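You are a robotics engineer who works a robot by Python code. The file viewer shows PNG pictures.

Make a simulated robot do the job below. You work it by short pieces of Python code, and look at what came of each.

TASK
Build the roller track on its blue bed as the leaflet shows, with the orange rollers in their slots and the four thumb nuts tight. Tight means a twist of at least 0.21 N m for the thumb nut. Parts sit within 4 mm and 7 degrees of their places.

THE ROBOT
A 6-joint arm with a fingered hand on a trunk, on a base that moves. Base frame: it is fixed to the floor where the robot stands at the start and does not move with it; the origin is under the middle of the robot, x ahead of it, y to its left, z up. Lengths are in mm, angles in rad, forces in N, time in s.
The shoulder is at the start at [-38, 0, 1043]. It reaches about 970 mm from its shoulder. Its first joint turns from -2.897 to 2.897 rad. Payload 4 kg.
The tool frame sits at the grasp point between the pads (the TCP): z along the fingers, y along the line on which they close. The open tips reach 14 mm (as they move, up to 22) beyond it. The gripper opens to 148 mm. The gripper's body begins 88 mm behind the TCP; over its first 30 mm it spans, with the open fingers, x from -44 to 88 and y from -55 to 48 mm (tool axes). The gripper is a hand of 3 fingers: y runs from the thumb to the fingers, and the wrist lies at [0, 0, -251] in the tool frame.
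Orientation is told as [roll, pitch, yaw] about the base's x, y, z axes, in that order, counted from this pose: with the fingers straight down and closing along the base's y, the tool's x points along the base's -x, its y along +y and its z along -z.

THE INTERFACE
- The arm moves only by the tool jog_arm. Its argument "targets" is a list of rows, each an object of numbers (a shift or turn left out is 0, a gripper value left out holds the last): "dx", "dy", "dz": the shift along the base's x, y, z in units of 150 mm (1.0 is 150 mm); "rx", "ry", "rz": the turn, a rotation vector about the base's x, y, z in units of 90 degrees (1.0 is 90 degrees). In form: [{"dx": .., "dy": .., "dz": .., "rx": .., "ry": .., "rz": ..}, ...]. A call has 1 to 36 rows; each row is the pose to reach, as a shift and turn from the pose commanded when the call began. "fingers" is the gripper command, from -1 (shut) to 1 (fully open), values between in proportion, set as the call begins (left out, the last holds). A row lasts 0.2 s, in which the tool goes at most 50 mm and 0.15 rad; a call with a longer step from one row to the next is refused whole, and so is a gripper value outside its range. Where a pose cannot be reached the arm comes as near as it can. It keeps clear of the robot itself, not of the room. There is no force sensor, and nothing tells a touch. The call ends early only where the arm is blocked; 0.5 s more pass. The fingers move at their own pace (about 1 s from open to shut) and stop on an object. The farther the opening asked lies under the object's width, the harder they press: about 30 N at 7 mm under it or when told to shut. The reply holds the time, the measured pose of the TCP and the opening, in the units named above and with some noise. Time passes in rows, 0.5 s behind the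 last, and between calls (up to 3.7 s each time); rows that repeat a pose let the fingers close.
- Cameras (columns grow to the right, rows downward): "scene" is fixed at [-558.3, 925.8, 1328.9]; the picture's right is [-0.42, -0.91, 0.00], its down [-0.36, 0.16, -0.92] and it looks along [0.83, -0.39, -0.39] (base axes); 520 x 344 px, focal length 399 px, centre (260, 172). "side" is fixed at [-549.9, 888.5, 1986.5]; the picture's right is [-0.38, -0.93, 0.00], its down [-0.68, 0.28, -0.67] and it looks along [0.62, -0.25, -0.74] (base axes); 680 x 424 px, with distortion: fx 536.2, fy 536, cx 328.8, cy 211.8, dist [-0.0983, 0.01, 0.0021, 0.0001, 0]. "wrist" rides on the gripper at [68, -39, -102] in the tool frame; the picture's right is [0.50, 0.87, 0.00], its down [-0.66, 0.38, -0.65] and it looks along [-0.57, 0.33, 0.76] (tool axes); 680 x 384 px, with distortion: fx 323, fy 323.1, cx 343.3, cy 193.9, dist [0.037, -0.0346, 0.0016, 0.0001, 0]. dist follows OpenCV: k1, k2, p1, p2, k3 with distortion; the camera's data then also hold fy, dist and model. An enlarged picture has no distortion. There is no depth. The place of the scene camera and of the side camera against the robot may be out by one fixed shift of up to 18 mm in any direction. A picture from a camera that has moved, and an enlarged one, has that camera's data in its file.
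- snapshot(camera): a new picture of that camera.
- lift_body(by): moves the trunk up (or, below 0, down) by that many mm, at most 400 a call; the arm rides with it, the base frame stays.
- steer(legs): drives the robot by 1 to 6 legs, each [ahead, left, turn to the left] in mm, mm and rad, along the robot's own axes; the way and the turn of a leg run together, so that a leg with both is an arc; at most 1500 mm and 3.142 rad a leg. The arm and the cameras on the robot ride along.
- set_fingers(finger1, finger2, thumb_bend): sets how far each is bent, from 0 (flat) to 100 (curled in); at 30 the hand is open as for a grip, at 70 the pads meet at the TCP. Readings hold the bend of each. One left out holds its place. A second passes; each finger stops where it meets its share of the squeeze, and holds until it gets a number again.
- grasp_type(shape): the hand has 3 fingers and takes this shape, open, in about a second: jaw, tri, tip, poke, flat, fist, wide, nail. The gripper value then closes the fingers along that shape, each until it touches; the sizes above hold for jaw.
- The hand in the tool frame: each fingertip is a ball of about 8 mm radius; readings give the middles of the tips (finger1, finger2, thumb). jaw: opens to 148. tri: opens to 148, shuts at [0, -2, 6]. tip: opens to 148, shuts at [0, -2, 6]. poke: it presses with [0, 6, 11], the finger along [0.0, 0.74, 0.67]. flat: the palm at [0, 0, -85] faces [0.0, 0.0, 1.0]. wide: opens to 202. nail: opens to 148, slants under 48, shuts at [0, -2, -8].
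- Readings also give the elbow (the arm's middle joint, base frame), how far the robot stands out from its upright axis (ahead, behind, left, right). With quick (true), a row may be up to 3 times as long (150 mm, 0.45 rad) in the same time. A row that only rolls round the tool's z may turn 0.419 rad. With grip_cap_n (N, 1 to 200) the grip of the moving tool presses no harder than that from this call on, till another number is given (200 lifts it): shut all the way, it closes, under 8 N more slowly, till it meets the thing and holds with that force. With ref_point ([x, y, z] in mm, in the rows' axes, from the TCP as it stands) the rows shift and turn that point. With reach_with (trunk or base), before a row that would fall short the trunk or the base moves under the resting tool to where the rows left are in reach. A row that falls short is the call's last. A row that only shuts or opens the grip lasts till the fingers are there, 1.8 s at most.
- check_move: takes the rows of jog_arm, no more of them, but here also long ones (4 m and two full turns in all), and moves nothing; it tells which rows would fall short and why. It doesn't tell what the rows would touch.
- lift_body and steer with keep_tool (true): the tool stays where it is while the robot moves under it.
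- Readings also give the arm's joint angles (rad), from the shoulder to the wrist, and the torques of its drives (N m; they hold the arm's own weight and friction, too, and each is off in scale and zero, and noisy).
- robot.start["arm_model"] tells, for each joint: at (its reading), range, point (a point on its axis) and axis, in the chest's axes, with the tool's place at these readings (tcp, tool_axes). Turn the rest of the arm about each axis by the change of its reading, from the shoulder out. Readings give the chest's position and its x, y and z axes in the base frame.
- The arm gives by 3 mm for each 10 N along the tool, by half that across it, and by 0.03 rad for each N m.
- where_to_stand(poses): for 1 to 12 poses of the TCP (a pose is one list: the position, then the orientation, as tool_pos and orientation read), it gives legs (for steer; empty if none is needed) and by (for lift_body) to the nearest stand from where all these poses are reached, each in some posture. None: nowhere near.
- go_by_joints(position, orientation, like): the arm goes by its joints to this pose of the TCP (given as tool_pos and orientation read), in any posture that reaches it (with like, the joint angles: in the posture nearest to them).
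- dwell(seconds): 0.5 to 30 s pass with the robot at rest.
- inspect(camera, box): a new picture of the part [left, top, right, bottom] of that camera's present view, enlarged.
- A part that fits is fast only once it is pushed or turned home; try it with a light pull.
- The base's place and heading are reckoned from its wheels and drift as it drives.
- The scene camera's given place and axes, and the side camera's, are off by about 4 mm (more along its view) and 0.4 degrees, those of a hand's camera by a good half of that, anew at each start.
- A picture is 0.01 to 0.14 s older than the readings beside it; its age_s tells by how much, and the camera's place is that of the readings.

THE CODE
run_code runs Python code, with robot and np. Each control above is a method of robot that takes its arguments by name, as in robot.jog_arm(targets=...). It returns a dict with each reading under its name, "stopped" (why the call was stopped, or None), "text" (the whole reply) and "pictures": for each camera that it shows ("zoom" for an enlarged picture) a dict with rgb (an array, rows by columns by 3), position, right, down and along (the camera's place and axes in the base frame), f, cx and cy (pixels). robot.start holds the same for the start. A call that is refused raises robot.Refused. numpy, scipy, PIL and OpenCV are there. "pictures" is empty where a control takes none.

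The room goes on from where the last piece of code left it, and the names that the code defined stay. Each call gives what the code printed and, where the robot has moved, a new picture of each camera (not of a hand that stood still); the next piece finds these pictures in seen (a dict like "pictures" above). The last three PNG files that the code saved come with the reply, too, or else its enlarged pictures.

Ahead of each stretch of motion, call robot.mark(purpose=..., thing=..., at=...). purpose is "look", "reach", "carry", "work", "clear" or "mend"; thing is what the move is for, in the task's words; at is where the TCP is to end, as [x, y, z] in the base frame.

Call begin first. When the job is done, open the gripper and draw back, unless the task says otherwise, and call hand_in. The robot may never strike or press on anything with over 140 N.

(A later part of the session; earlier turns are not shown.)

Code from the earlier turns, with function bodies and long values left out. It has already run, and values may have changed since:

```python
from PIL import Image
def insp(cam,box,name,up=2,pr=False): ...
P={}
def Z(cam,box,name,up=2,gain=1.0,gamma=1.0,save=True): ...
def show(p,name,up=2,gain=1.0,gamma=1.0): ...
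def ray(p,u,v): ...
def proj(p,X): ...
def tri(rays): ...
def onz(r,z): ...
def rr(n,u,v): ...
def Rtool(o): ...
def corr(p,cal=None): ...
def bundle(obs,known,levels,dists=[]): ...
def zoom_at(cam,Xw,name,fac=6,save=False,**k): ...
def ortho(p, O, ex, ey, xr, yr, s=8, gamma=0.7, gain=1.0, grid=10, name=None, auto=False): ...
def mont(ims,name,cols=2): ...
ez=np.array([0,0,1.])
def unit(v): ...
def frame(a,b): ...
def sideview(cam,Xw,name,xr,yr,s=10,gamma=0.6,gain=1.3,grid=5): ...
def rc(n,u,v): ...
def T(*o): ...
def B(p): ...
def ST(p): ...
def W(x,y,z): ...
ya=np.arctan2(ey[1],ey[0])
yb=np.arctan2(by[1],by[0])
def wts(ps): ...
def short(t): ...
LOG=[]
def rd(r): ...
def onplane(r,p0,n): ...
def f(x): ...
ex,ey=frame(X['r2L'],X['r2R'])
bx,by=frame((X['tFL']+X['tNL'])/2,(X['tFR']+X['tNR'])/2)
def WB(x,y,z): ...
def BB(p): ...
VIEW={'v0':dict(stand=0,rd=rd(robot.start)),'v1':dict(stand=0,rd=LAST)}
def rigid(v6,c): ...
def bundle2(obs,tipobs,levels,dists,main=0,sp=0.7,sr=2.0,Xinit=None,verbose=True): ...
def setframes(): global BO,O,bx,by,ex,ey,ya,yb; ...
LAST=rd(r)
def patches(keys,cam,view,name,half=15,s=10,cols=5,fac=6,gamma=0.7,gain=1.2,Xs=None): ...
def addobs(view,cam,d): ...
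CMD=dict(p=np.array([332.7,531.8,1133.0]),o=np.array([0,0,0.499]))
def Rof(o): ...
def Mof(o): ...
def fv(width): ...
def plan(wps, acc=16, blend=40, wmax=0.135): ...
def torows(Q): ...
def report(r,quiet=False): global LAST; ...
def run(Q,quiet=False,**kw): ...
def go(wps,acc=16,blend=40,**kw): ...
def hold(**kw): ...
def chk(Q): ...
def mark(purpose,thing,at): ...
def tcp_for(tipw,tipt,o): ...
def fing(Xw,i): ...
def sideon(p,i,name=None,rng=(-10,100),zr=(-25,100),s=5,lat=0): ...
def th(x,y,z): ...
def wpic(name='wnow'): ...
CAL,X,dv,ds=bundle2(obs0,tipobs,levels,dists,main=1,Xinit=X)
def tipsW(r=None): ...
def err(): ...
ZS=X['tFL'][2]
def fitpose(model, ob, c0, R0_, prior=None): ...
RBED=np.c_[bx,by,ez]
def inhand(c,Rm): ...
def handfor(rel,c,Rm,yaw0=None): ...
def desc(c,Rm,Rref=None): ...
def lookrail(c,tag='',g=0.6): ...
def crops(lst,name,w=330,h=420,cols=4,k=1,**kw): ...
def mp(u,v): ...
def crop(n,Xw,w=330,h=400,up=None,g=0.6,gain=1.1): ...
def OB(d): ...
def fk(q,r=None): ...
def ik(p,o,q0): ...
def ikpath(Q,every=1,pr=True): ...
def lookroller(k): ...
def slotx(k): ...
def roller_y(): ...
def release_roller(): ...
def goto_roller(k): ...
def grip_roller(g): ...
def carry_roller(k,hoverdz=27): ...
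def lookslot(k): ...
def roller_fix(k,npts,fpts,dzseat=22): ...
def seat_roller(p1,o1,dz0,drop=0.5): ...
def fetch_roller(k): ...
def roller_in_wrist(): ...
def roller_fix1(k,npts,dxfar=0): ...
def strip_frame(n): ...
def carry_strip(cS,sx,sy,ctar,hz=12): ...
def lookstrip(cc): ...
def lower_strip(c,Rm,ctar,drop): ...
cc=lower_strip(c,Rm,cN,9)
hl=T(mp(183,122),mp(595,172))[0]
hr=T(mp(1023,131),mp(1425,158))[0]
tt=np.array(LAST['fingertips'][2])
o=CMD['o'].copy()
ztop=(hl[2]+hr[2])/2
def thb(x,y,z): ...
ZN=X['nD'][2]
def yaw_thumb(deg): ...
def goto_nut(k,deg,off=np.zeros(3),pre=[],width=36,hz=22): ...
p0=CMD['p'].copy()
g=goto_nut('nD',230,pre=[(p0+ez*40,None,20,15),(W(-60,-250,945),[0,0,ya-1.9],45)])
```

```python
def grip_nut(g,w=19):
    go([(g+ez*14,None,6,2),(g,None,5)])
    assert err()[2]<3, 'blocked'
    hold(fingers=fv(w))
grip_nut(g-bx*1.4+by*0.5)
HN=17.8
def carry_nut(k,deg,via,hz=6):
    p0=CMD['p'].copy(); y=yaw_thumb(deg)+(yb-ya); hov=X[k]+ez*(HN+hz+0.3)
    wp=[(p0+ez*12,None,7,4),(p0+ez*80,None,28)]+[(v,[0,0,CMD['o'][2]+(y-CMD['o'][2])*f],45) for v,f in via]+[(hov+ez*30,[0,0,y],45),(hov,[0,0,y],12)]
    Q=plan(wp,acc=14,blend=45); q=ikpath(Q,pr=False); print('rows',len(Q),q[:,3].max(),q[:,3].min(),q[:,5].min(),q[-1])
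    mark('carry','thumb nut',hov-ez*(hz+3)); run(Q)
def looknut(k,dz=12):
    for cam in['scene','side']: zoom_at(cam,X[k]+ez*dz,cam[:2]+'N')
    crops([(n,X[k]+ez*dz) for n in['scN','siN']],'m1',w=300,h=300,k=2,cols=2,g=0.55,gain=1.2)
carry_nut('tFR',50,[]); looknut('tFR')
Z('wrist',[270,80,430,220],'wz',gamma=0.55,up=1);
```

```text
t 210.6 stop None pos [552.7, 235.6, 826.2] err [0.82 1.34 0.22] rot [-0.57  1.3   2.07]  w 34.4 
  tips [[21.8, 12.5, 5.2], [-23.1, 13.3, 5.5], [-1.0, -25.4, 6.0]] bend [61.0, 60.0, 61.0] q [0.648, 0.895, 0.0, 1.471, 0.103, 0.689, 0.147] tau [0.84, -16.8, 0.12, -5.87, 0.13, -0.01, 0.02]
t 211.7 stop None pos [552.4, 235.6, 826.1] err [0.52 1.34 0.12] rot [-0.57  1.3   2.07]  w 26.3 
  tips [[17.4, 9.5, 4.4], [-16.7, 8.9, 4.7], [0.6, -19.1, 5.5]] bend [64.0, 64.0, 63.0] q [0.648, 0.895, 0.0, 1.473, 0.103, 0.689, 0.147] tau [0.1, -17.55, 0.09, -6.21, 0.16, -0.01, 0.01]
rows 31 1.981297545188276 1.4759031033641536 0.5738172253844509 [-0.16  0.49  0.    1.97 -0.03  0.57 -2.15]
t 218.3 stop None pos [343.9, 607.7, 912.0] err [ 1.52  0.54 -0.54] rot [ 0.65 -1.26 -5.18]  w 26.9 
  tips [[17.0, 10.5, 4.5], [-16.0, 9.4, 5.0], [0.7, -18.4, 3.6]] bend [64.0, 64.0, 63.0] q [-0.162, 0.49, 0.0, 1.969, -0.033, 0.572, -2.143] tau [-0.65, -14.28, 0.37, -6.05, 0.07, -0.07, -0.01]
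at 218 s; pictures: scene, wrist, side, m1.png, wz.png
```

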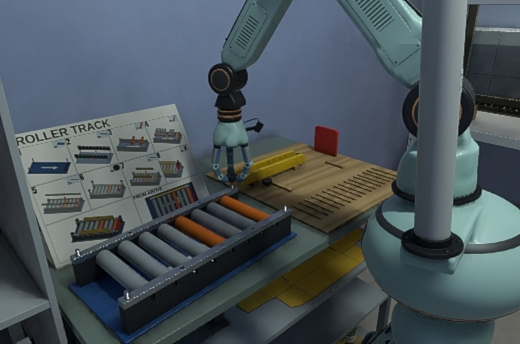

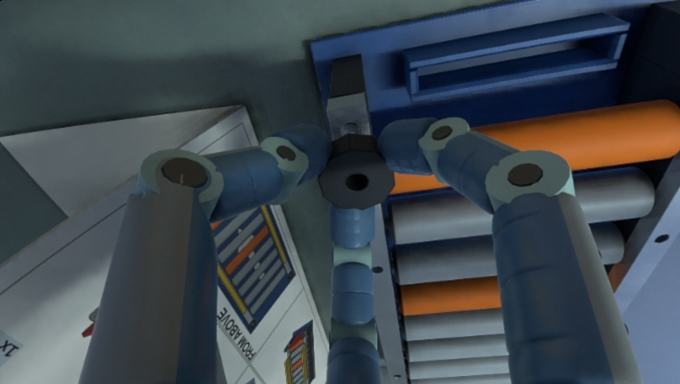

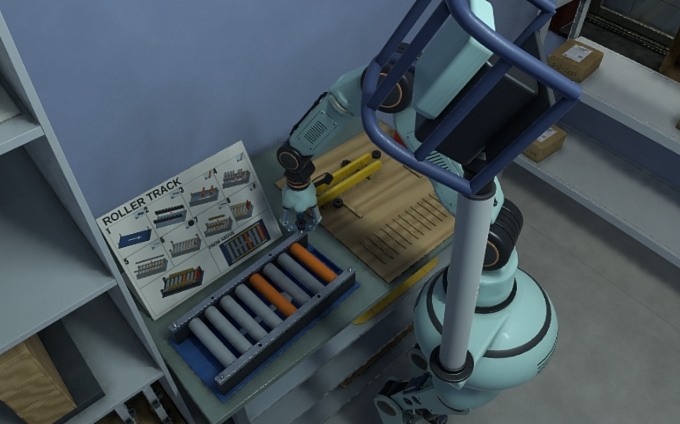

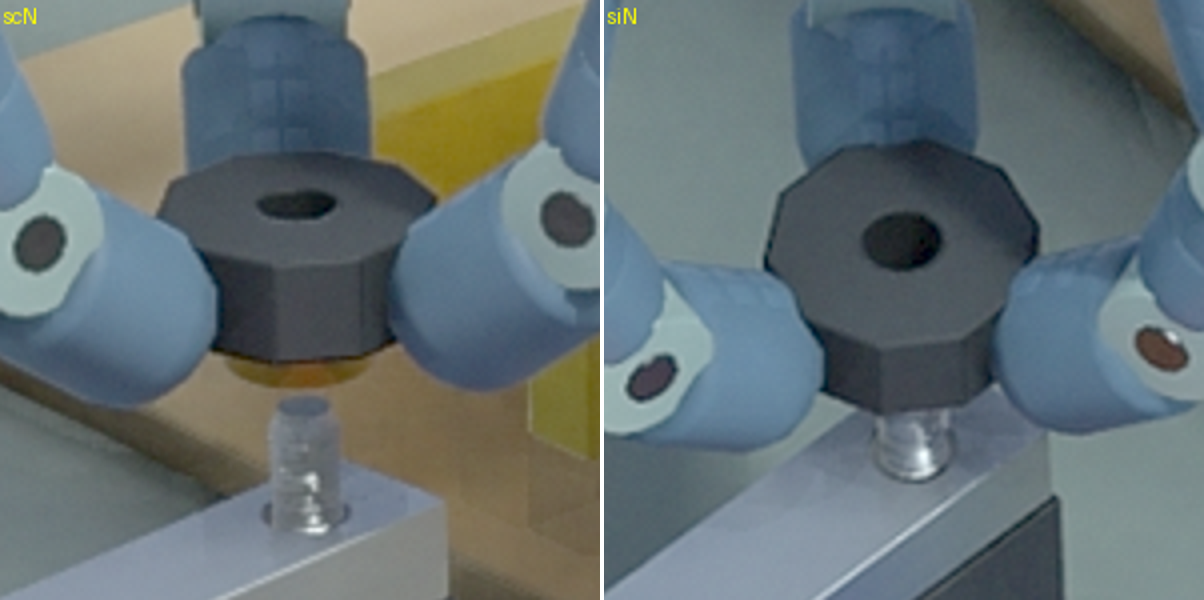

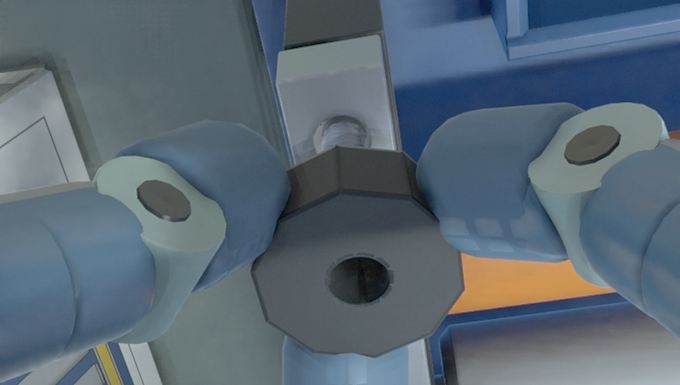

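```python
def nutpose(hole,vt=None,vb=None):
    h,e=T(*[mp(*u) for u in hole]); ax=ez.copy()
    if vt:
        a,e1=T(*[mp(*u) for u in vt]); b,e2=T(*[mp(*u) for u in vb]); ax=unit(a-b); print('edge',np.linalg.norm(a-b),'axis',RBED.T@ax,'rad',RBED.T@(a-h),e1,e2)
    print('hole',BB(h),e,'hand',BB(CMD['p']),BB(np.array(LAST['tool_pos']))); return h,ax
h,ax=nutpose([(296,204),(902,240)],[(273,265),(878,346)],[(276,360),(882,414)])
print('stud',BB(X['tFR']),BB(onz(rc(*mp(303,406)),ZS)))
```

```text
edge 10.867379201793234 axis [0.04 0.04 1.  ] rad [-12.09  -9.1   -0.56] [0.0, 0.0] [0.03, 0.03]
hole [203.87  88.74 913.53] [0.04, 0.04] hand [205.07  89.99 912.54] [205.15  91.6  912.  ]
stud [205.07  89.99 888.44] [205.54  90.57 888.4 ]
at 218 s; pictures: none, as the robot has not moved
```

```python
def seat_nut(k,h,depth=5):
    d=(X[k]-h)*[1,1,0]; p1=CMD['p']+d-ez*(h[2]-HN-ZS-2.0); pe=p1-ez*(2+depth)
    go([(p1,None,3,0.5),(pe,None,2.5)],acc=6)
seat_nut('tFR',h,5); looknut('tFR')
```

```text
t 219.8 stop None pos [343.4, 605.9, 899.1] err [-0.6  -0.63 -1.12] rot [ 1.97 -3.76  1.81]  w 26.9 
  tips [[17.0, 10.5, 4.5], [-16.0, 9.4, 5.0], [0.7, -18.4, 3.6]] bend [64.0, 64.0, 63.0] q [-0.159, 0.517, 0.0, 1.969, -0.033, 0.545, -2.154] tau [-0.92, -13.8, 0.25, -5.99, -0.03, 0.01, 0.03]
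at 220 s; pictures: scene, wrist, side, m1.png
```

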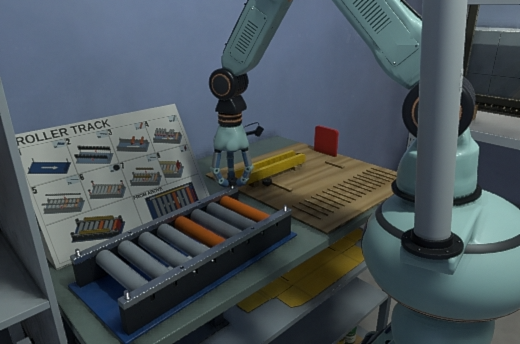

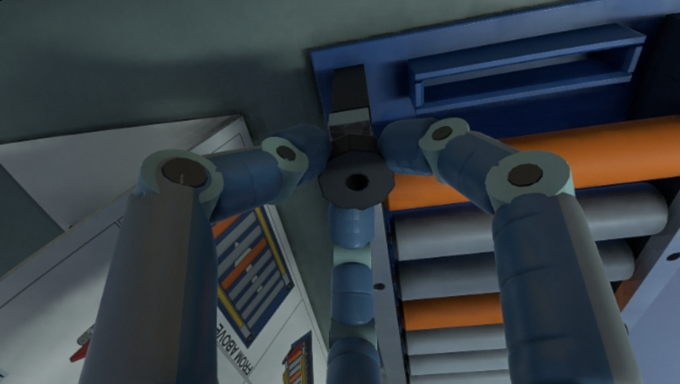

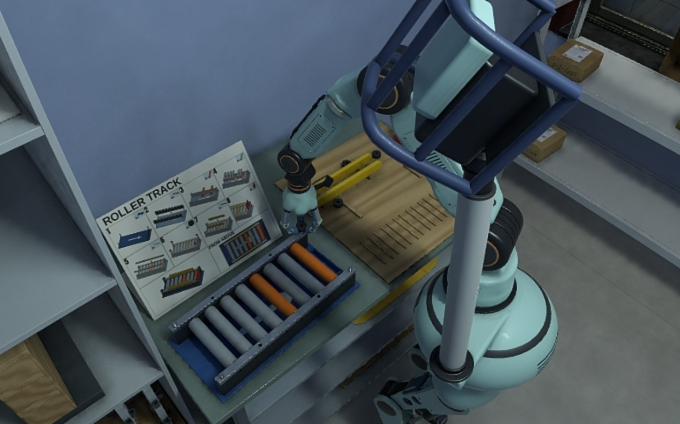

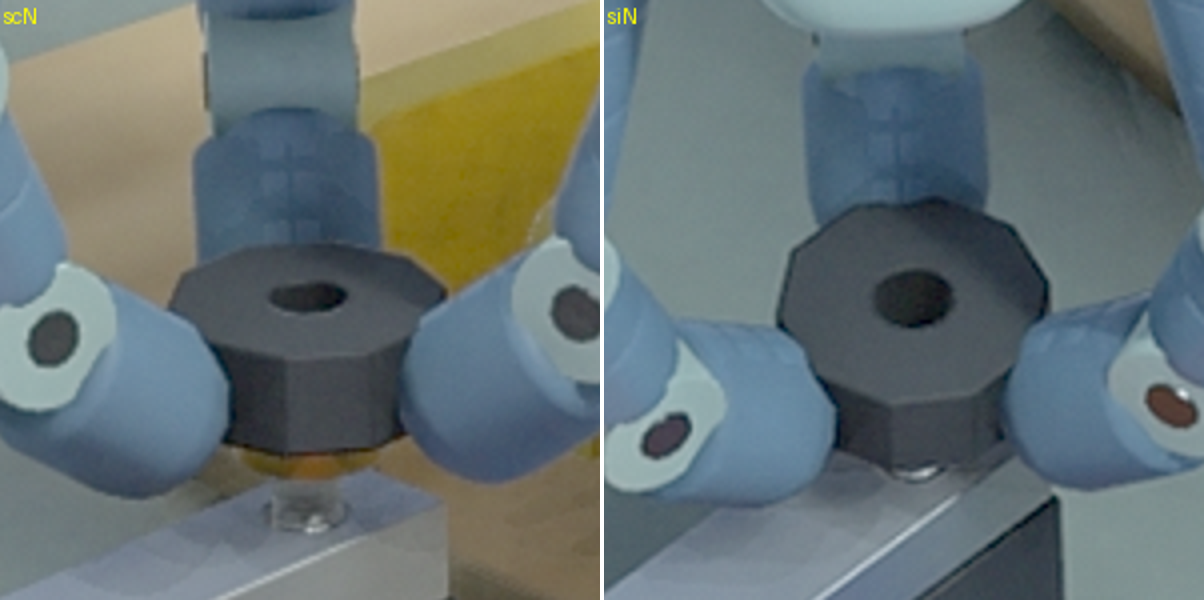

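```python
h,_=nutpose([(308,297),(912,298)])
go([(CMD['p']-ez*4,None,2)],acc=6); looknut('tFR')
```

```text
hole [205.6   89.39 901.77] [0.1, 0.1] hand [206.27  91.24 900.22] [206.62  90.45 899.1 ]
t 220.5 stop None pos [344.0, 606.0, 897.1] err [ 0.   -0.53  0.88] rot [ 4.47 -2.45  1.81]  w 26.8 
  tips [[17.0, 10.5, 4.5], [-17.8, 9.8, 4.2], [0.7, -18.4, 3.6]] bend [64.0, 64.0, 63.0] q [-0.157, 0.522, 0.0, 1.969, -0.031, 0.539, -2.155] tau [0.48, -12.17, -0.18, -4.3, -0.08, 0.4, -0.06]
at 221 s; pictures: scene, wrist, side, m1.png
```

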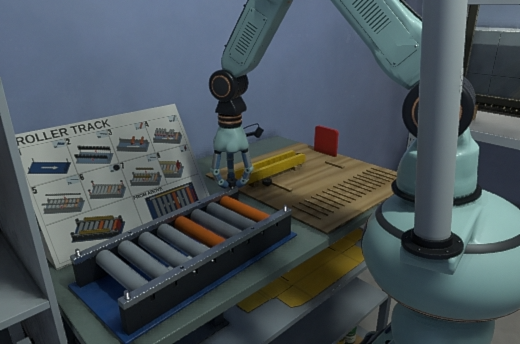

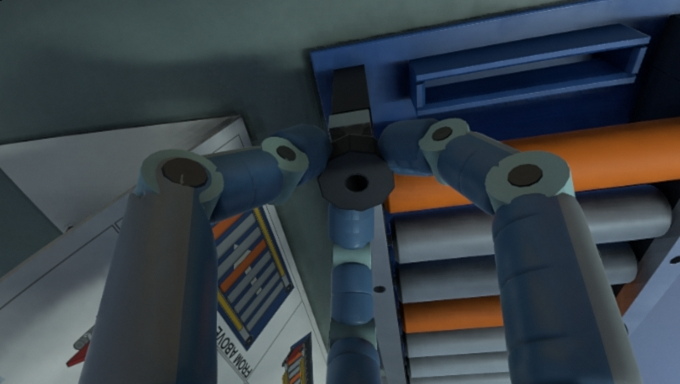

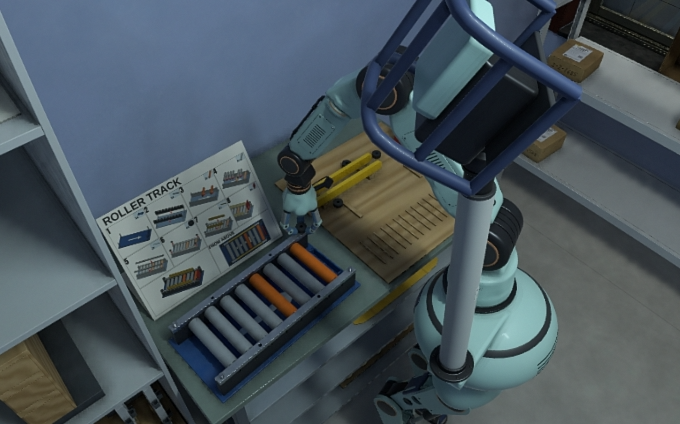

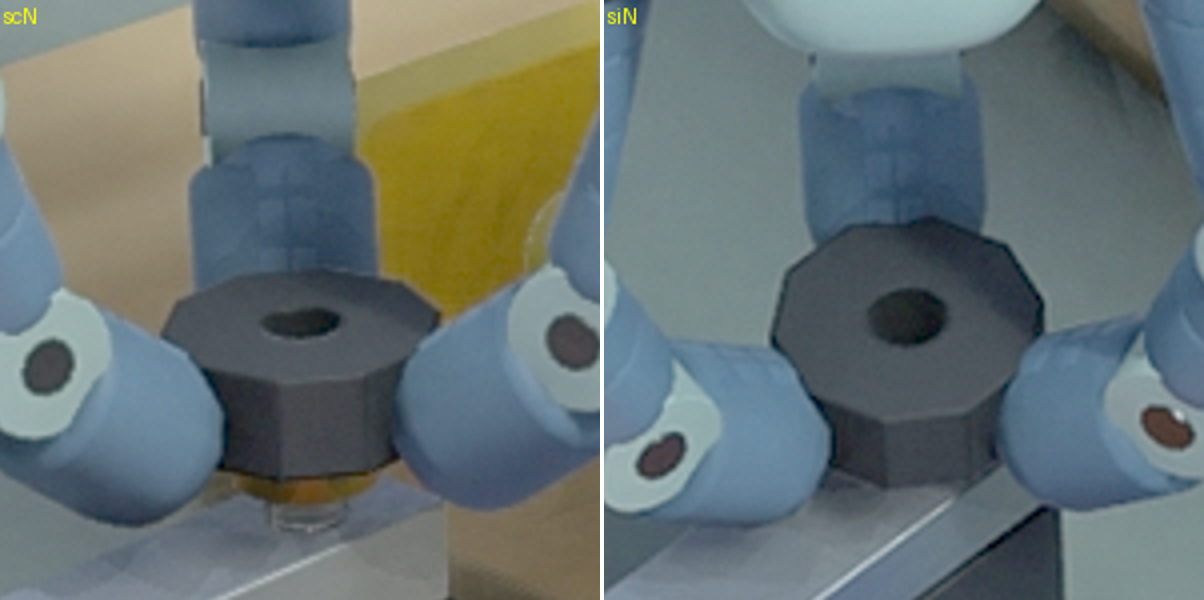

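```python
print(LAST['fingertips'],LAST['bend'],LAST['gripper_width'],LAST['joint torques'],LAST["joints allow a turn about the tool's z of"])
def circ(t):
    t=np.array(t)[:,:2]; A=2*(t[1:]-t[0]); b=(t[1:]**2).sum(1)-(t[0]**2).sum(); c=np.linalg.solve(A,b); return c,np.linalg.norm(t[0]-c)
for L in LOG[-5:]: print(L['rd']['time'],circ(L['rd']['fingertips']),L['rd']['fingertips'],L['rd']['joint torques'],np.array(L['rd']['tool_pos'])-L['cmd']['p'])
print('stud in tool',Mof(CMD['o']).T@(X['tFR']-CMD['p']))
def turnQ(axp,dth,dz,wmax=0.36,acc=0.13):
    # rows turning the hand about the vertical through axp
    n=2
    while True:
        k=np.arange(n)+0.5; v=np.minimum(np.minimum(k+0.3,n-k+0.1)*acc,wmax)
        if v.sum()>=abs(dth): break
        n+=1
    s=np.cumsum(v)/v.sum(); d=CMD['p']-axp; Q=[]
    for f in s:
        a=dth*f; c,s_=np.cos(a),np.sin(a)
        Q.append([axp[0]+c*d[0]-s_*d[1],axp[1]+s_*d[0]+c*d[1],CMD['p'][2]+dz*f,0,0,CMD['o'][2]+a])
    return np.array(Q)
def torows(Q):
    rows=[];Ri=Rof(CMD['o']).inv()
    for q in Q:
        d=(q[:3]-CMD['p'])/150
        if np.abs(q[3:5]).max()<1e-9 and np.abs(CMD['o'][:2]).max()<1e-9: rv=np.array([0,0,q[5]-CMD['o'][2]])/(np.pi/2)
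        else: rv=(Rof(q[3:])*Ri).as_rotvec()/(np.pi/2)
        rows.append(dict(zip(['dx','dy','dz','rx','ry','rz'],[round(float(v),6) for v in np.r_[d,rv]])))
    return rows
Q=turnQ(X['tFR'],-4.9,-1.0); print(len(Q)); print(robot.check_move(targets=torows(Q))['text'])
looknut('tFR')
```

```text
[[17.0, 10.5, 4.5], [-17.8, 9.8, 4.2], [0.7, -18.4, 3.6]] [64.0, 64.0, 63.0] 26.8 [0.48, -12.17, -0.18, -4.3, -0.08, 0.4, -0.06] [5.061, -0.873]
210.6 (array([-0.87,  0.33]), np.float64(25.732511821010586)) [[21.8, 12.5, 5.2], [-23.1, 13.3, 5.5], [-1.0, -25.4, 6.0]] [0.84, -16.8, 0.12, -5.87, 0.13, -0.01, 0.02] [0.82 1.34 0.22]
211.7 (array([0.51, 0.19]), np.float64(19.288189930451797)) [[17.4, 9.5, 4.4], [-16.7, 8.9, 4.7], [0.6, -19.1, 5.5]] [0.1, -17.55, 0.09, -6.21, 0.16, -0.01, 0.01] [0.52 1.34 0.12]
218.3 (array([0.81, 0.58]), np.float64(18.98375122293729)) [[17.0, 10.5, 4.5], [-16.0, 9.4, 5.0], [0.7, -18.4, 3.6]] [-0.65, -14.28, 0.37, -6.05, 0.07, -0.07, -0.01] [ 1.52  0.54 -0.54]
219.8 (array([0.81, 0.58]), np.float64(18.98375122293729)) [[17.0, 10.5, 4.5], [-16.0, 9.4, 5.0], [0.7, -18.4, 3.6]] [-0.92, -13.8, 0.25, -5.99, -0.03, 0.01, 0.03] [-0.6  -0.63 -1.12]
220.5 (array([-0.22,  1.17]), np.float64(19.586778539909652)) [[17.0, 10.5, 4.5], [-17.8, 9.8, 4.2], [0.7, -18.4, 3.6]] [0.48, -12.17, -0.18, -4.3, -0.08, 0.4, -0.06] [ 0.   -0.53  0.88]
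stud in tool [-0.11  1.73  7.78]
16
every row is in reach
fingertips at the last pose, as now bent (base frame): [[353.0, 591.0, 890.0], [324.0, 608.0, 890.0], [352.0, 624.0, 891.0]]
at 221 s; pictures: scene, wrist, side, m1.png
```

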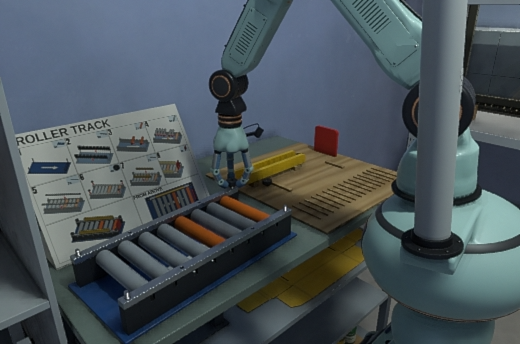

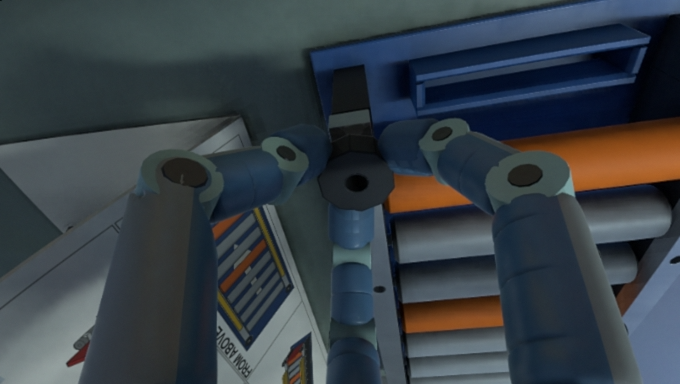

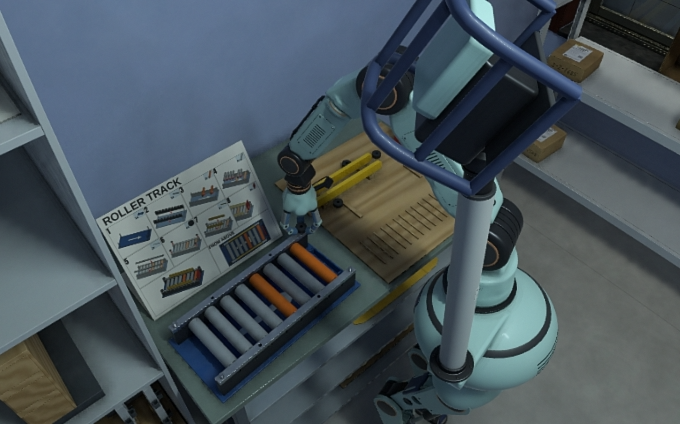

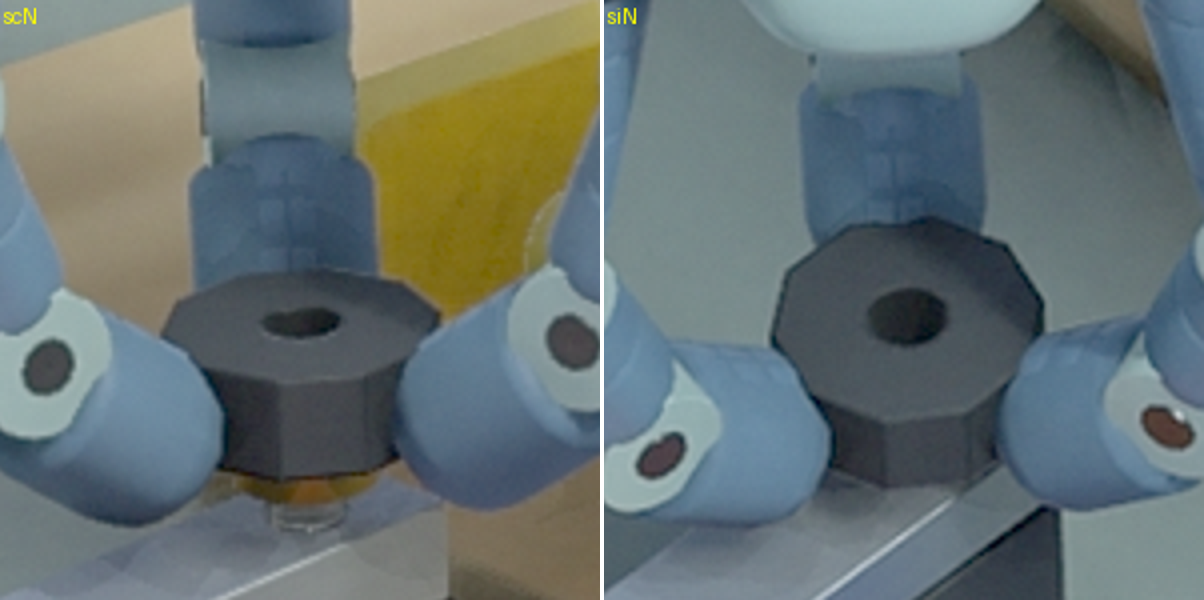

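```python
def tau7(n=6):
    t=[robot.snapshot(camera='scene').get('joint torques') for i in range(n)]
    return np.array(t) if t[0] is not None else None
print(tau7(4))
AXP=X['tFR']*0.5+CMD['p']*0.5
Q=turnQ(AXP,-4.9,-1.0)
mark('work','thumb nut',Q[-1,:3])
try: r=run(Q,grip_cap_n=14)
except robot.Refused as e: print('refused',e)
print(tau7(4))
looknut('tFR')
```

```text
None
t 224.2 stop None pos [342.5, 607.2, 895.4] err [-1.15 -0.38  0.18] rot [ 4.54  2.1  -5.37]  w 27.3 
  tips [[15.7, 11.5, 5.2], [-17.8, 9.1, 4.7], [0.2, -19.2, 4.9]] bend [64.0, 63.0, 63.0] q [-0.159, 0.525, 0.0, 1.963, -0.023, 0.545, 2.744] tau [0.4, -13.04, 0.37, -5.44, -0.31, -0.02, 0.11]
None
at 224 s; pictures: scene, wrist, side, m1.png
```

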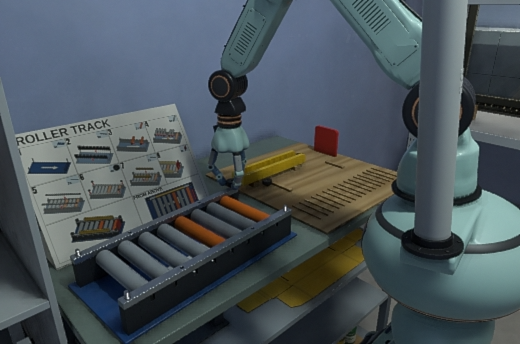

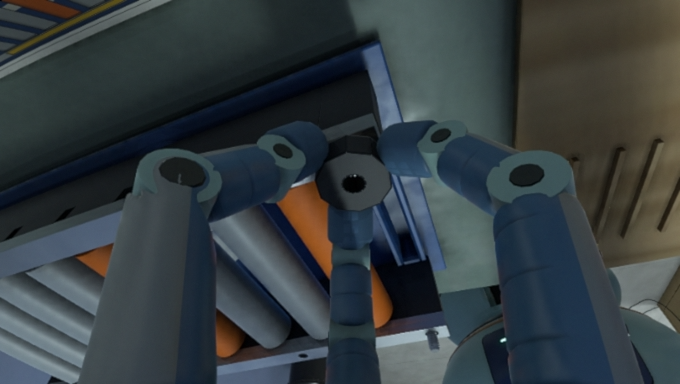

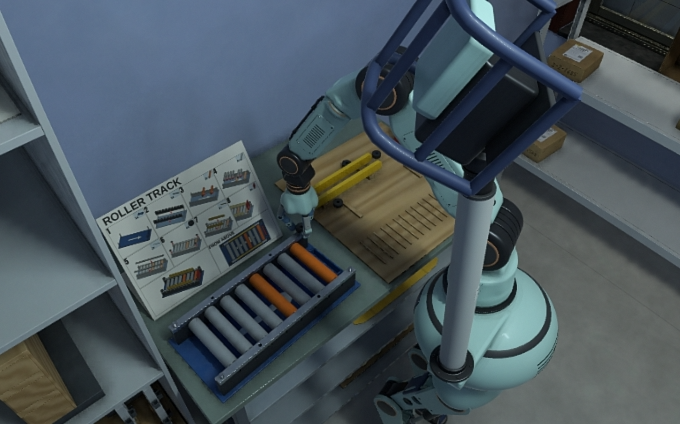

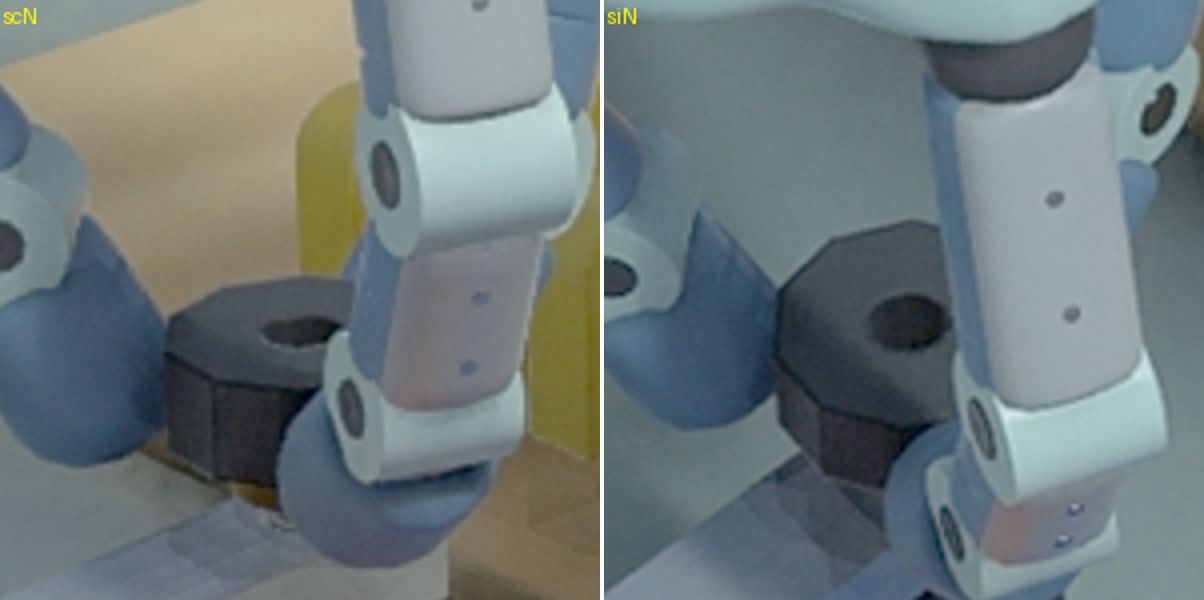

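```python
def back(axp,q7=-2.85,dz=0,w=40):
    d=LAST['joint angles'][6]-q7
    Q=turnQ(axp,d,dz,wmax=0.41,acc=0.16)
    return run(Q,fingers=fv(w))
def stroke(axp,dth,dz,cap=14,wmax=0.40,w=19):
    Q=np.vstack([np.r_[CMD['p'],CMD['o']],turnQ(axp,-dth,dz,wmax=wmax,acc=0.15)])
    return run(Q,fingers=fv(w),grip_cap_n=cap)
back(AXP)
looknut('tFR')
```

```text
t 227.8 stop None pos [345.3, 607.0, 894.4] err [ 1.29 -0.12 -0.82] rot [-0.76  1.85  2.82]  w 40.6 
  tips [[23.9, 14.5, 5.2], [-24.1, 13.9, 6.6], [0.2, -26.9, 4.6]] bend [59.0, 59.0, 59.0] q [-0.159, 0.529, 0.0, 1.962, -0.033, 0.545, -2.848] tau [-0.92, -13.73, -0.04, -5.51, 0.1, -0.07, -0.02]
at 228 s; pictures: scene, wrist, side, m1.png
```

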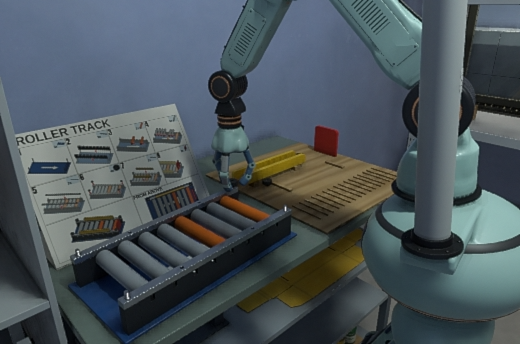

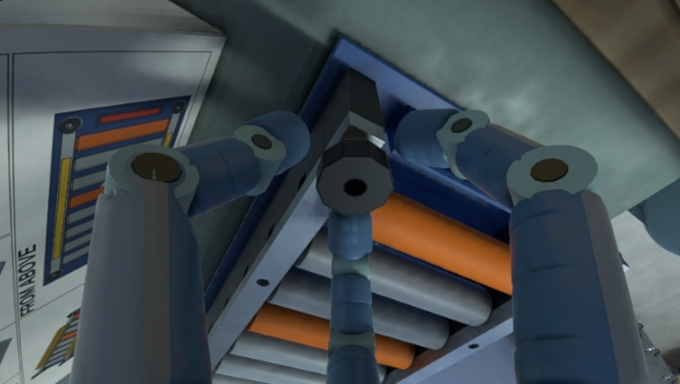

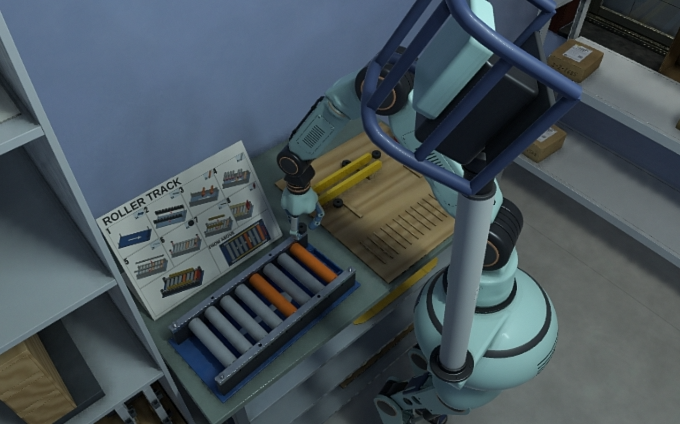

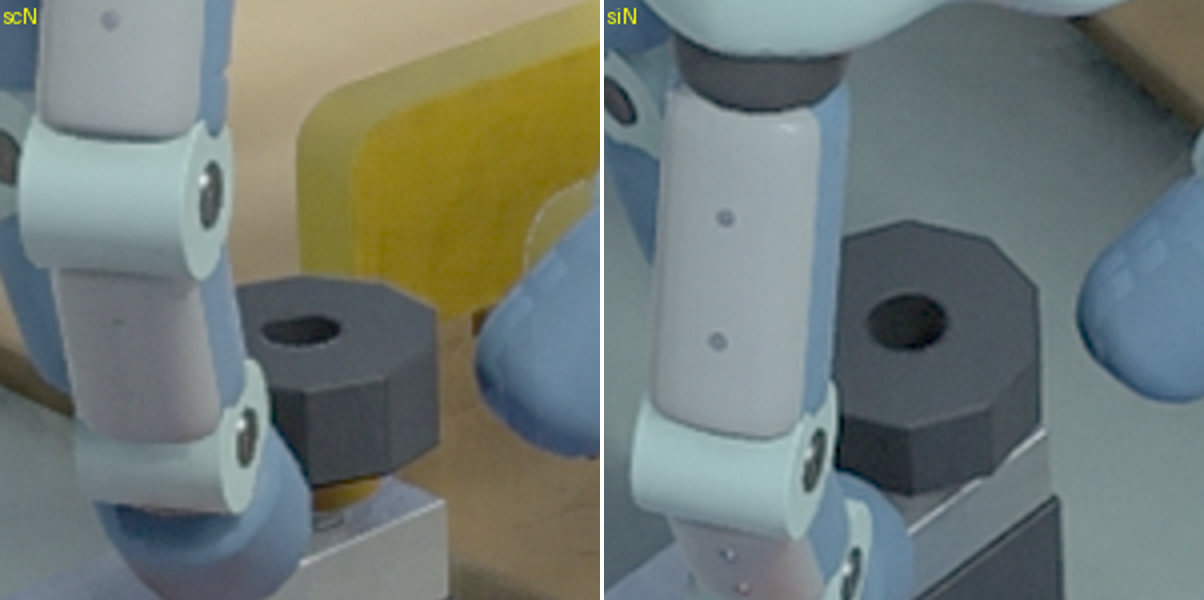

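```python
def nutcrop(k,tag):
    zoom_at('scene',X[k]+ez*12,tag); return (tag,X[k]+ez*12)
L=[]
for i in range(3):
    r=stroke(AXP,5.7,-0.8)
    L.append(nutcrop('tFR','s%d'%i))
    if r['joint torques'][6]>0.25: break
    back(AXP)
    L.append(nutcrop('tFR','b%d'%i))
crops(L,'m1',w=200,h=200,k=2,cols=3,g=0.55,gain=1.2)
```

```text
t 232.6 stop None pos [342.8, 607.4, 894.7] err [-0.92 -0.13  0.28] rot [5.03 3.84 1.63]  w 27.9 
  tips [[16.4, 9.3, 5.0], [-19.2, 9.1, 5.0], [-0.6, -18.9, 4.7]] bend [64.0, 63.0, 63.0] q [-0.157, 0.531, 0.0, 1.967, -0.021, 0.534, 2.843] tau [-0.56, -13.7, 0.47, -6.01, 0.11, -0.23, 0.07]
t 236.3 stop None pos [342.6, 607.5, 894.6] err [-1.41  0.39  0.18] rot [-0.95  5.01  3.82]  w 37.9 
  tips [[24.4, 14.1, 5.8], [-24.0, 14.7, 6.6], [0.1, -27.7, 6.2]] bend [59.0, 59.0, 60.0] q [-0.161, 0.532, 0.0, 1.963, -0.031, 0.539, -2.841] tau [-1.17, -14.17, 0.36, -5.37, 0.05, -0.1, 0.01]
t 240.9 stop None pos [343.9, 607.7, 893.5] err [ 0.17  0.18 -0.12] rot [ 2.6   5.5  -1.37]  w 24.9 
  tips [[16.9, 9.3, 6.1], [-17.8, 8.9, 5.7], [0.0, -20.0, 4.3]] bend [64.0, 63.0, 63.0] q [-0.159, 0.534, 0.0, 1.965, -0.024, 0.538, 2.855] tau [0.36, -16.24, 0.32, -8.14, -0.13, -0.35, -0.11]
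t 244.6 stop None pos [344.0, 606.2, 892.8] err [-0.01 -0.92 -0.82] rot [0.55 1.3  1.82]  w 40.9 
  tips [[24.4, 13.9, 4.9], [-24.0, 13.5, 6.7], [0.4, -28.1, 6.6]] bend [59.0, 59.0, 59.0] q [-0.161, 0.529, 0.0, 1.969, -0.035, 0.534, -2.841] tau [-0.56, -13.23, 0.15, -5.84, 0.14, -0.07, 0.03]
t 249.5 stop None pos [344.1, 607.5, 892.6] err [ 0.37 -0.02 -0.22] rot [5.3  2.44 1.62]  w 25.9 
  tips [[17.7, 10.2, 5.8], [-17.8, 9.7, 5.5], [0.0, -18.8, 4.9]] bend [64.0, 63.0, 63.0] q [-0.159, 0.534, 0.0, 1.967, -0.021, 0.531, 2.845] tau [-0.24, -13.29, 0.27, -5.13, -0.16, 0.38, 0.03]
t 253.3 stop None pos [343.2, 606.6, 891.4] err [-0.81 -0.51 -1.42] rot [0.36 4.46 2.82]  w 40.3 
  tips [[24.5, 13.6, 5.8], [-24.3, 14.4, 6.6], [0.0, -28.4, 5.2]] bend [59.0, 59.0, 59.0] q [-0.157, 0.534, 0.0, 1.965, -0.03, 0.536, -2.845] tau [-0.85, -14.38, 0.21, -5.75, 0.18, -0.06, -0.01]
at 253 s; pictures: scene, wrist, side, m1.png
```

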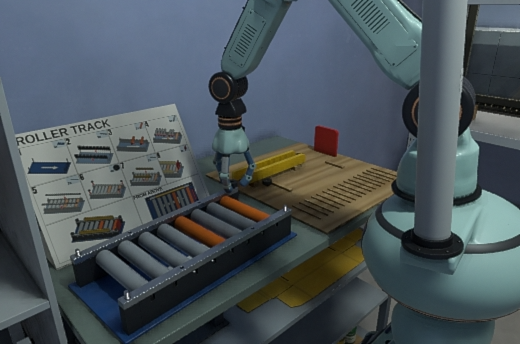

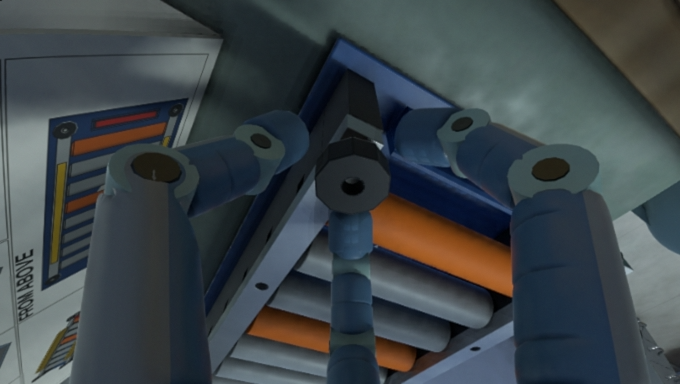

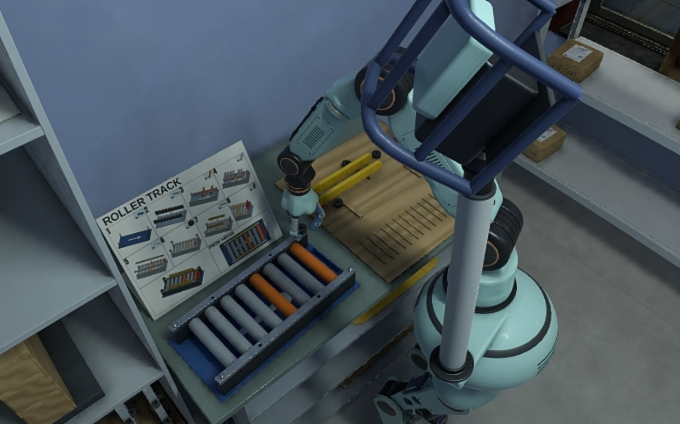

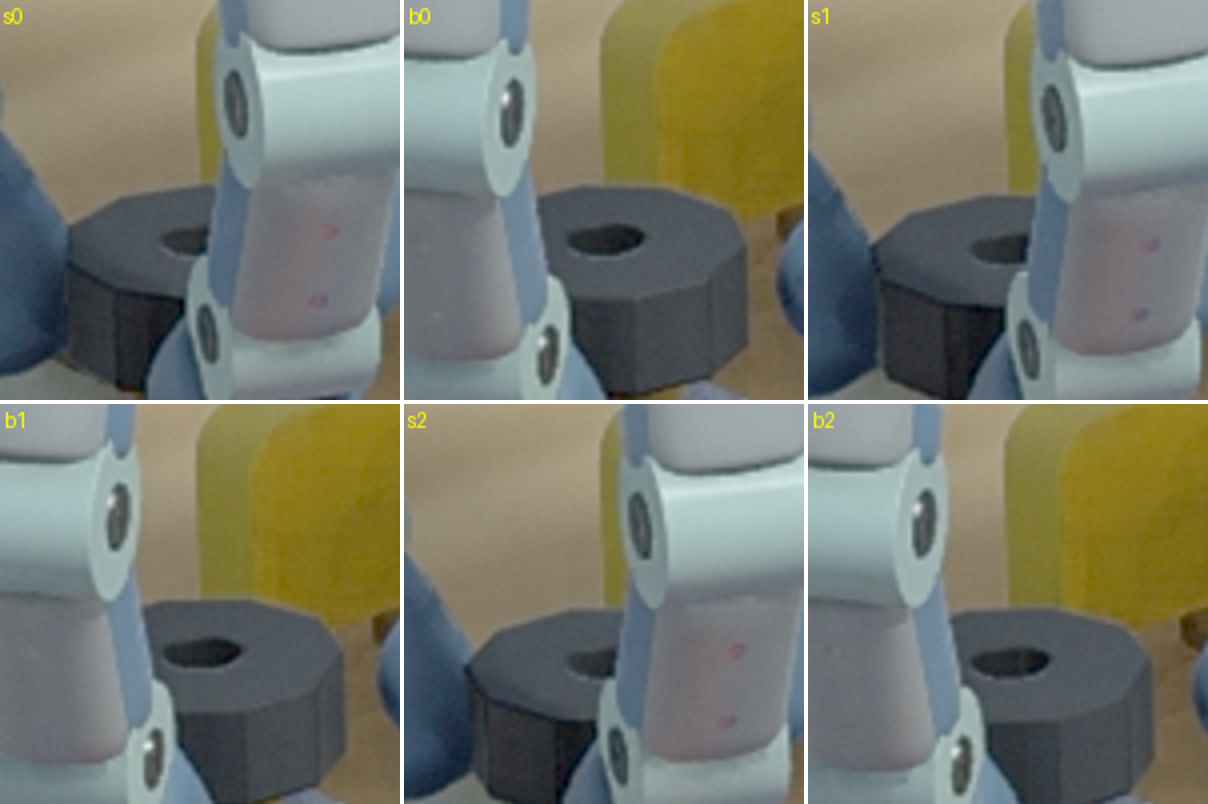

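```python
looknut('tFR',dz=0)
```

```text
at 253 s; pictures: m1.png
```

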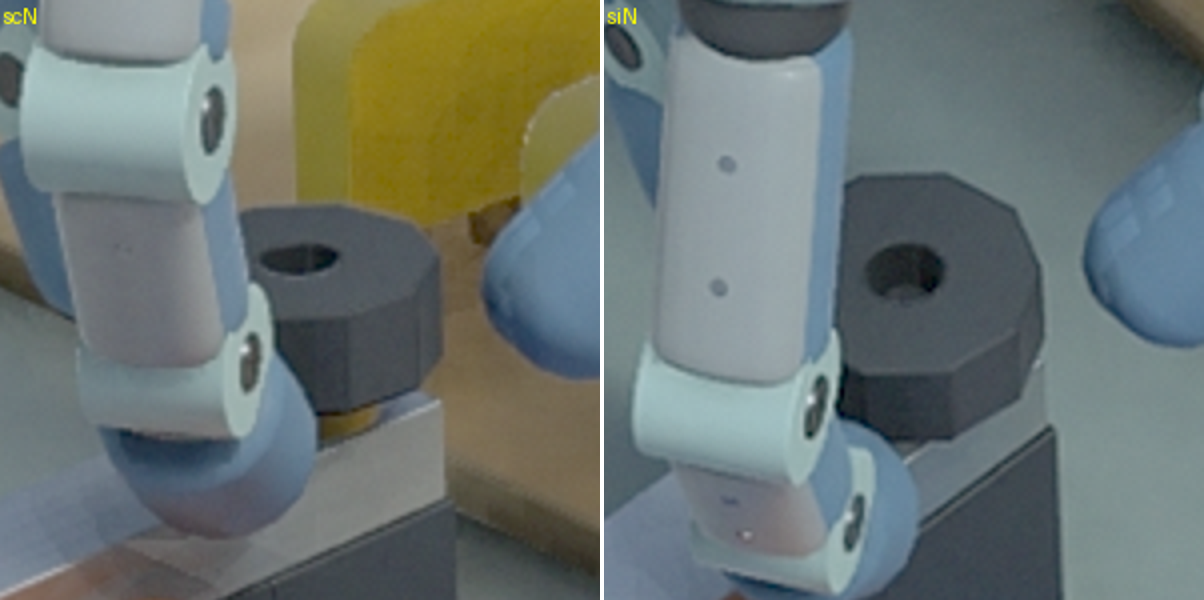

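```python
def more(axp,dth,dz=0,wmax=0.3,**kw): return run(turnQ(axp,-dth,dz,wmax=wmax,acc=0.15),**kw)
r=stroke(AXP,2.4,-0.2); L=[]
def wr(tag):
    return Z('wrist',[260,110,440,230],tag,save=False)
while r['joint torques'][6]<0.22 and LAST['joint angles'][6]<2.5:
    r=more(AXP,min(1.1,2.87-LAST['joint angles'][6]),-0.1)
looknut('tFR',dz=0)
```

```text
t 256.5 stop None pos [341.9, 605.8, 891.5] err [-0.86 -0.29 -1.12] rot [-3.14  0.39 -0.18]  w 27.4 
  tips [[18.6, 9.1, 4.8], [-18.7, 10.9, 5.4], [0.4, -19.1, 4.5]] bend [64.0, 63.0, 63.0] q [-0.162, 0.532, 0.0, 1.972, -0.038, 0.531, -0.429] tau [0.16, -15.72, 0.32, -7.83, -0.16, -0.5, 0.05]
t 258.1 stop None pos [341.9, 608.3, 891.6] err [-0.42  1.42 -0.92] rot [-2.   -0.04 -7.18]  w 27.5 
  tips [[18.6, 9.1, 4.8], [-17.9, 9.2, 4.5], [0.4, -19.1, 4.5]] bend [64.0, 63.0, 63.0] q [-0.162, 0.532, 0.0, 1.972, -0.035, 0.529, 0.675] tau [1.42, -14.58, -0.28, -6.3, -0.29, 0.17, 0.03]
t 259.6 stop None pos [343.3, 608.7, 890.7] err [ 0.47  1.07 -1.72] rot [  2.06   6.76 -10.2 ]  w 26.7 
  tips [[16.8, 9.2, 5.3], [-19.0, 9.3, 4.7], [0.4, -19.1, 4.5]] bend [64.0, 63.0, 63.0] q [-0.159, 0.536, 0.0, 1.965, -0.023, 0.536, 1.761] tau [0.53, -15.29, 0.15, -7.01, -0.13, -0.09, 0.01]
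t 261.2 stop None pos [343.8, 608.0, 891.2] err [ 0.07  0.48 -1.12] rot [4.74 1.59 3.63]  w 26.8 
  tips [[17.9, 5.3, 3.3], [-15.9, 15.4, 5.5], [-0.6, -17.9, 4.3]] bend [65.0, 63.0, 63.0] q [-0.159, 0.536, 0.0, 1.967, -0.026, 0.527, 2.852] tau [-1.12, -14.59, 0.08, -5.84, 0.51, 0.28, 0.2]
at 261 s; pictures: scene, wrist, side, m1.png
```

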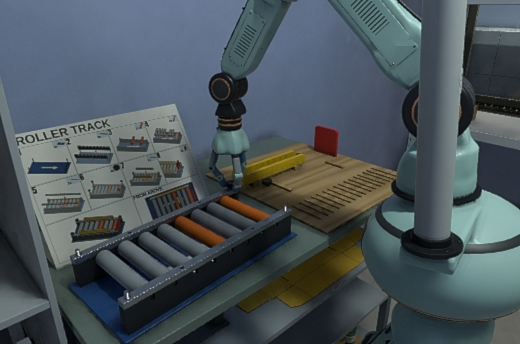

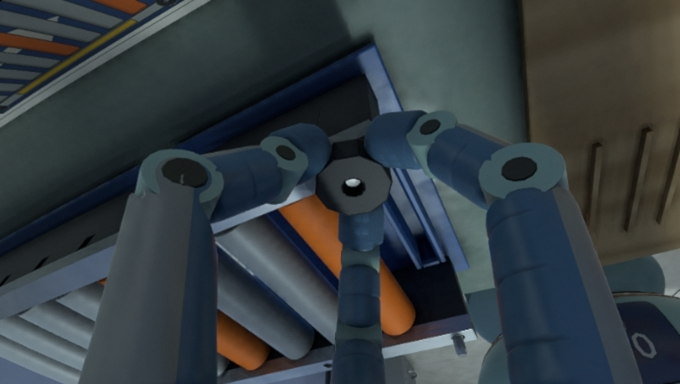

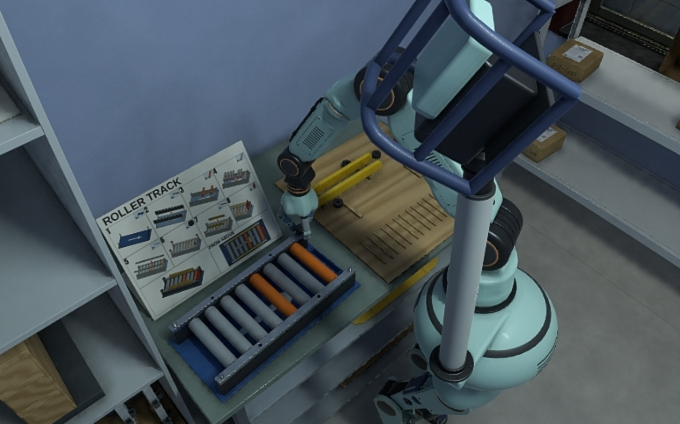

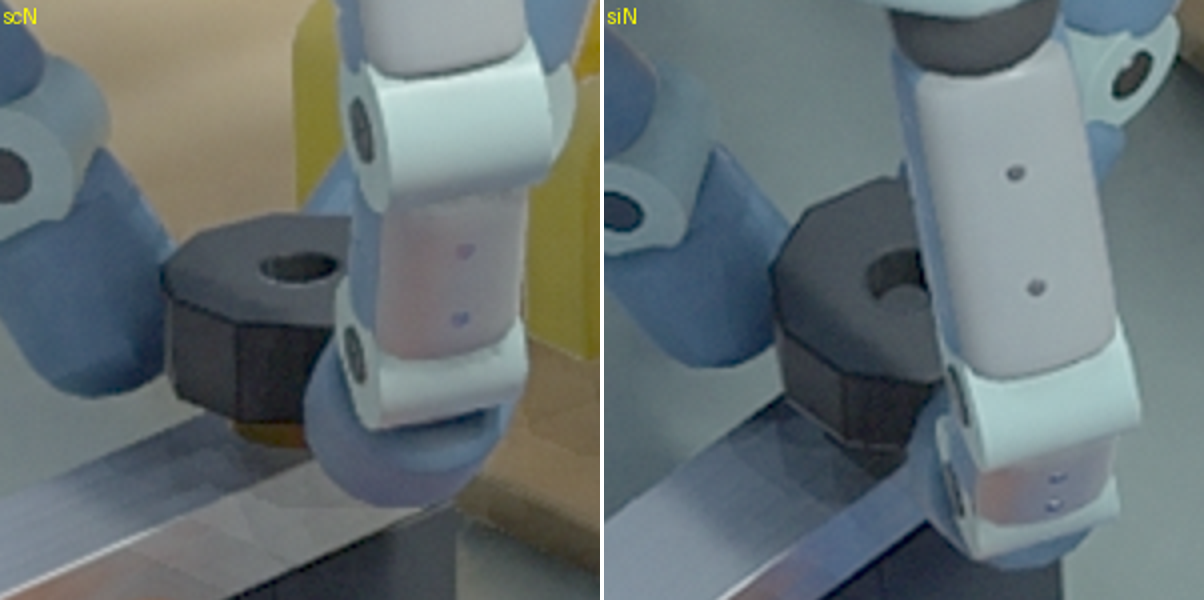

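```python
back(AXP,q7=0.0)
Z('wrist',[270,110,430,230],'w0',save=False)
r=stroke(AXP,0.45,0,cap=30,wmax=0.15,w=15)
Z('wrist',[270,110,430,230],'w1',save=False)
def twist(L=None):
    t=np.array((L or LAST)['fingertips']); a=np.degrees(np.arctan2(t[:,1],t[:,0])); return np.round(a-[30,150,-90],1)
print(twist())
mont([Image.fromarray((255*(P[n]['rgb']/255.)**0.55).astype('uint8')) for n in['w0','w1']],'m1',2)
```

```text
t 263.6 stop None pos [343.1, 607.0, 892.4] err [0.62 0.65 0.08] rot [-1.24 -4.84 -0.18]  w 39.9 
  tips [[23.6, 13.1, 6.2], [-24.0, 13.9, 5.2], [0.2, -29.0, 5.9]] bend [59.0, 59.0, 59.0] q [-0.162, 0.529, 0.0, 1.976, -0.042, 0.525, 0.021] tau [-1.11, -14.17, 0.14, -5.64, -0.01, 0.01, 0.02]
t 265.4 stop None pos [342.3, 603.5, 891.1] err [-0.03 -3.2  -1.22] rot [-1.38  5.84 10.82]  w 26.7 
  tips [[20.8, 7.7, 6.4], [-13.5, 12.3, 4.4], [-0.1, -17.5, 5.7]] bend [63.0, 66.0, 63.0] q [-0.157, 0.534, 0.0, 1.972, -0.031, 0.532, 0.445] tau [-2.8, -15.73, 0.08, -7.24, 0.96, -0.81, 0.37]
[ -9.7 -12.3  -0.3]
at 265 s; pictures: scene, wrist, side, m1.png
```

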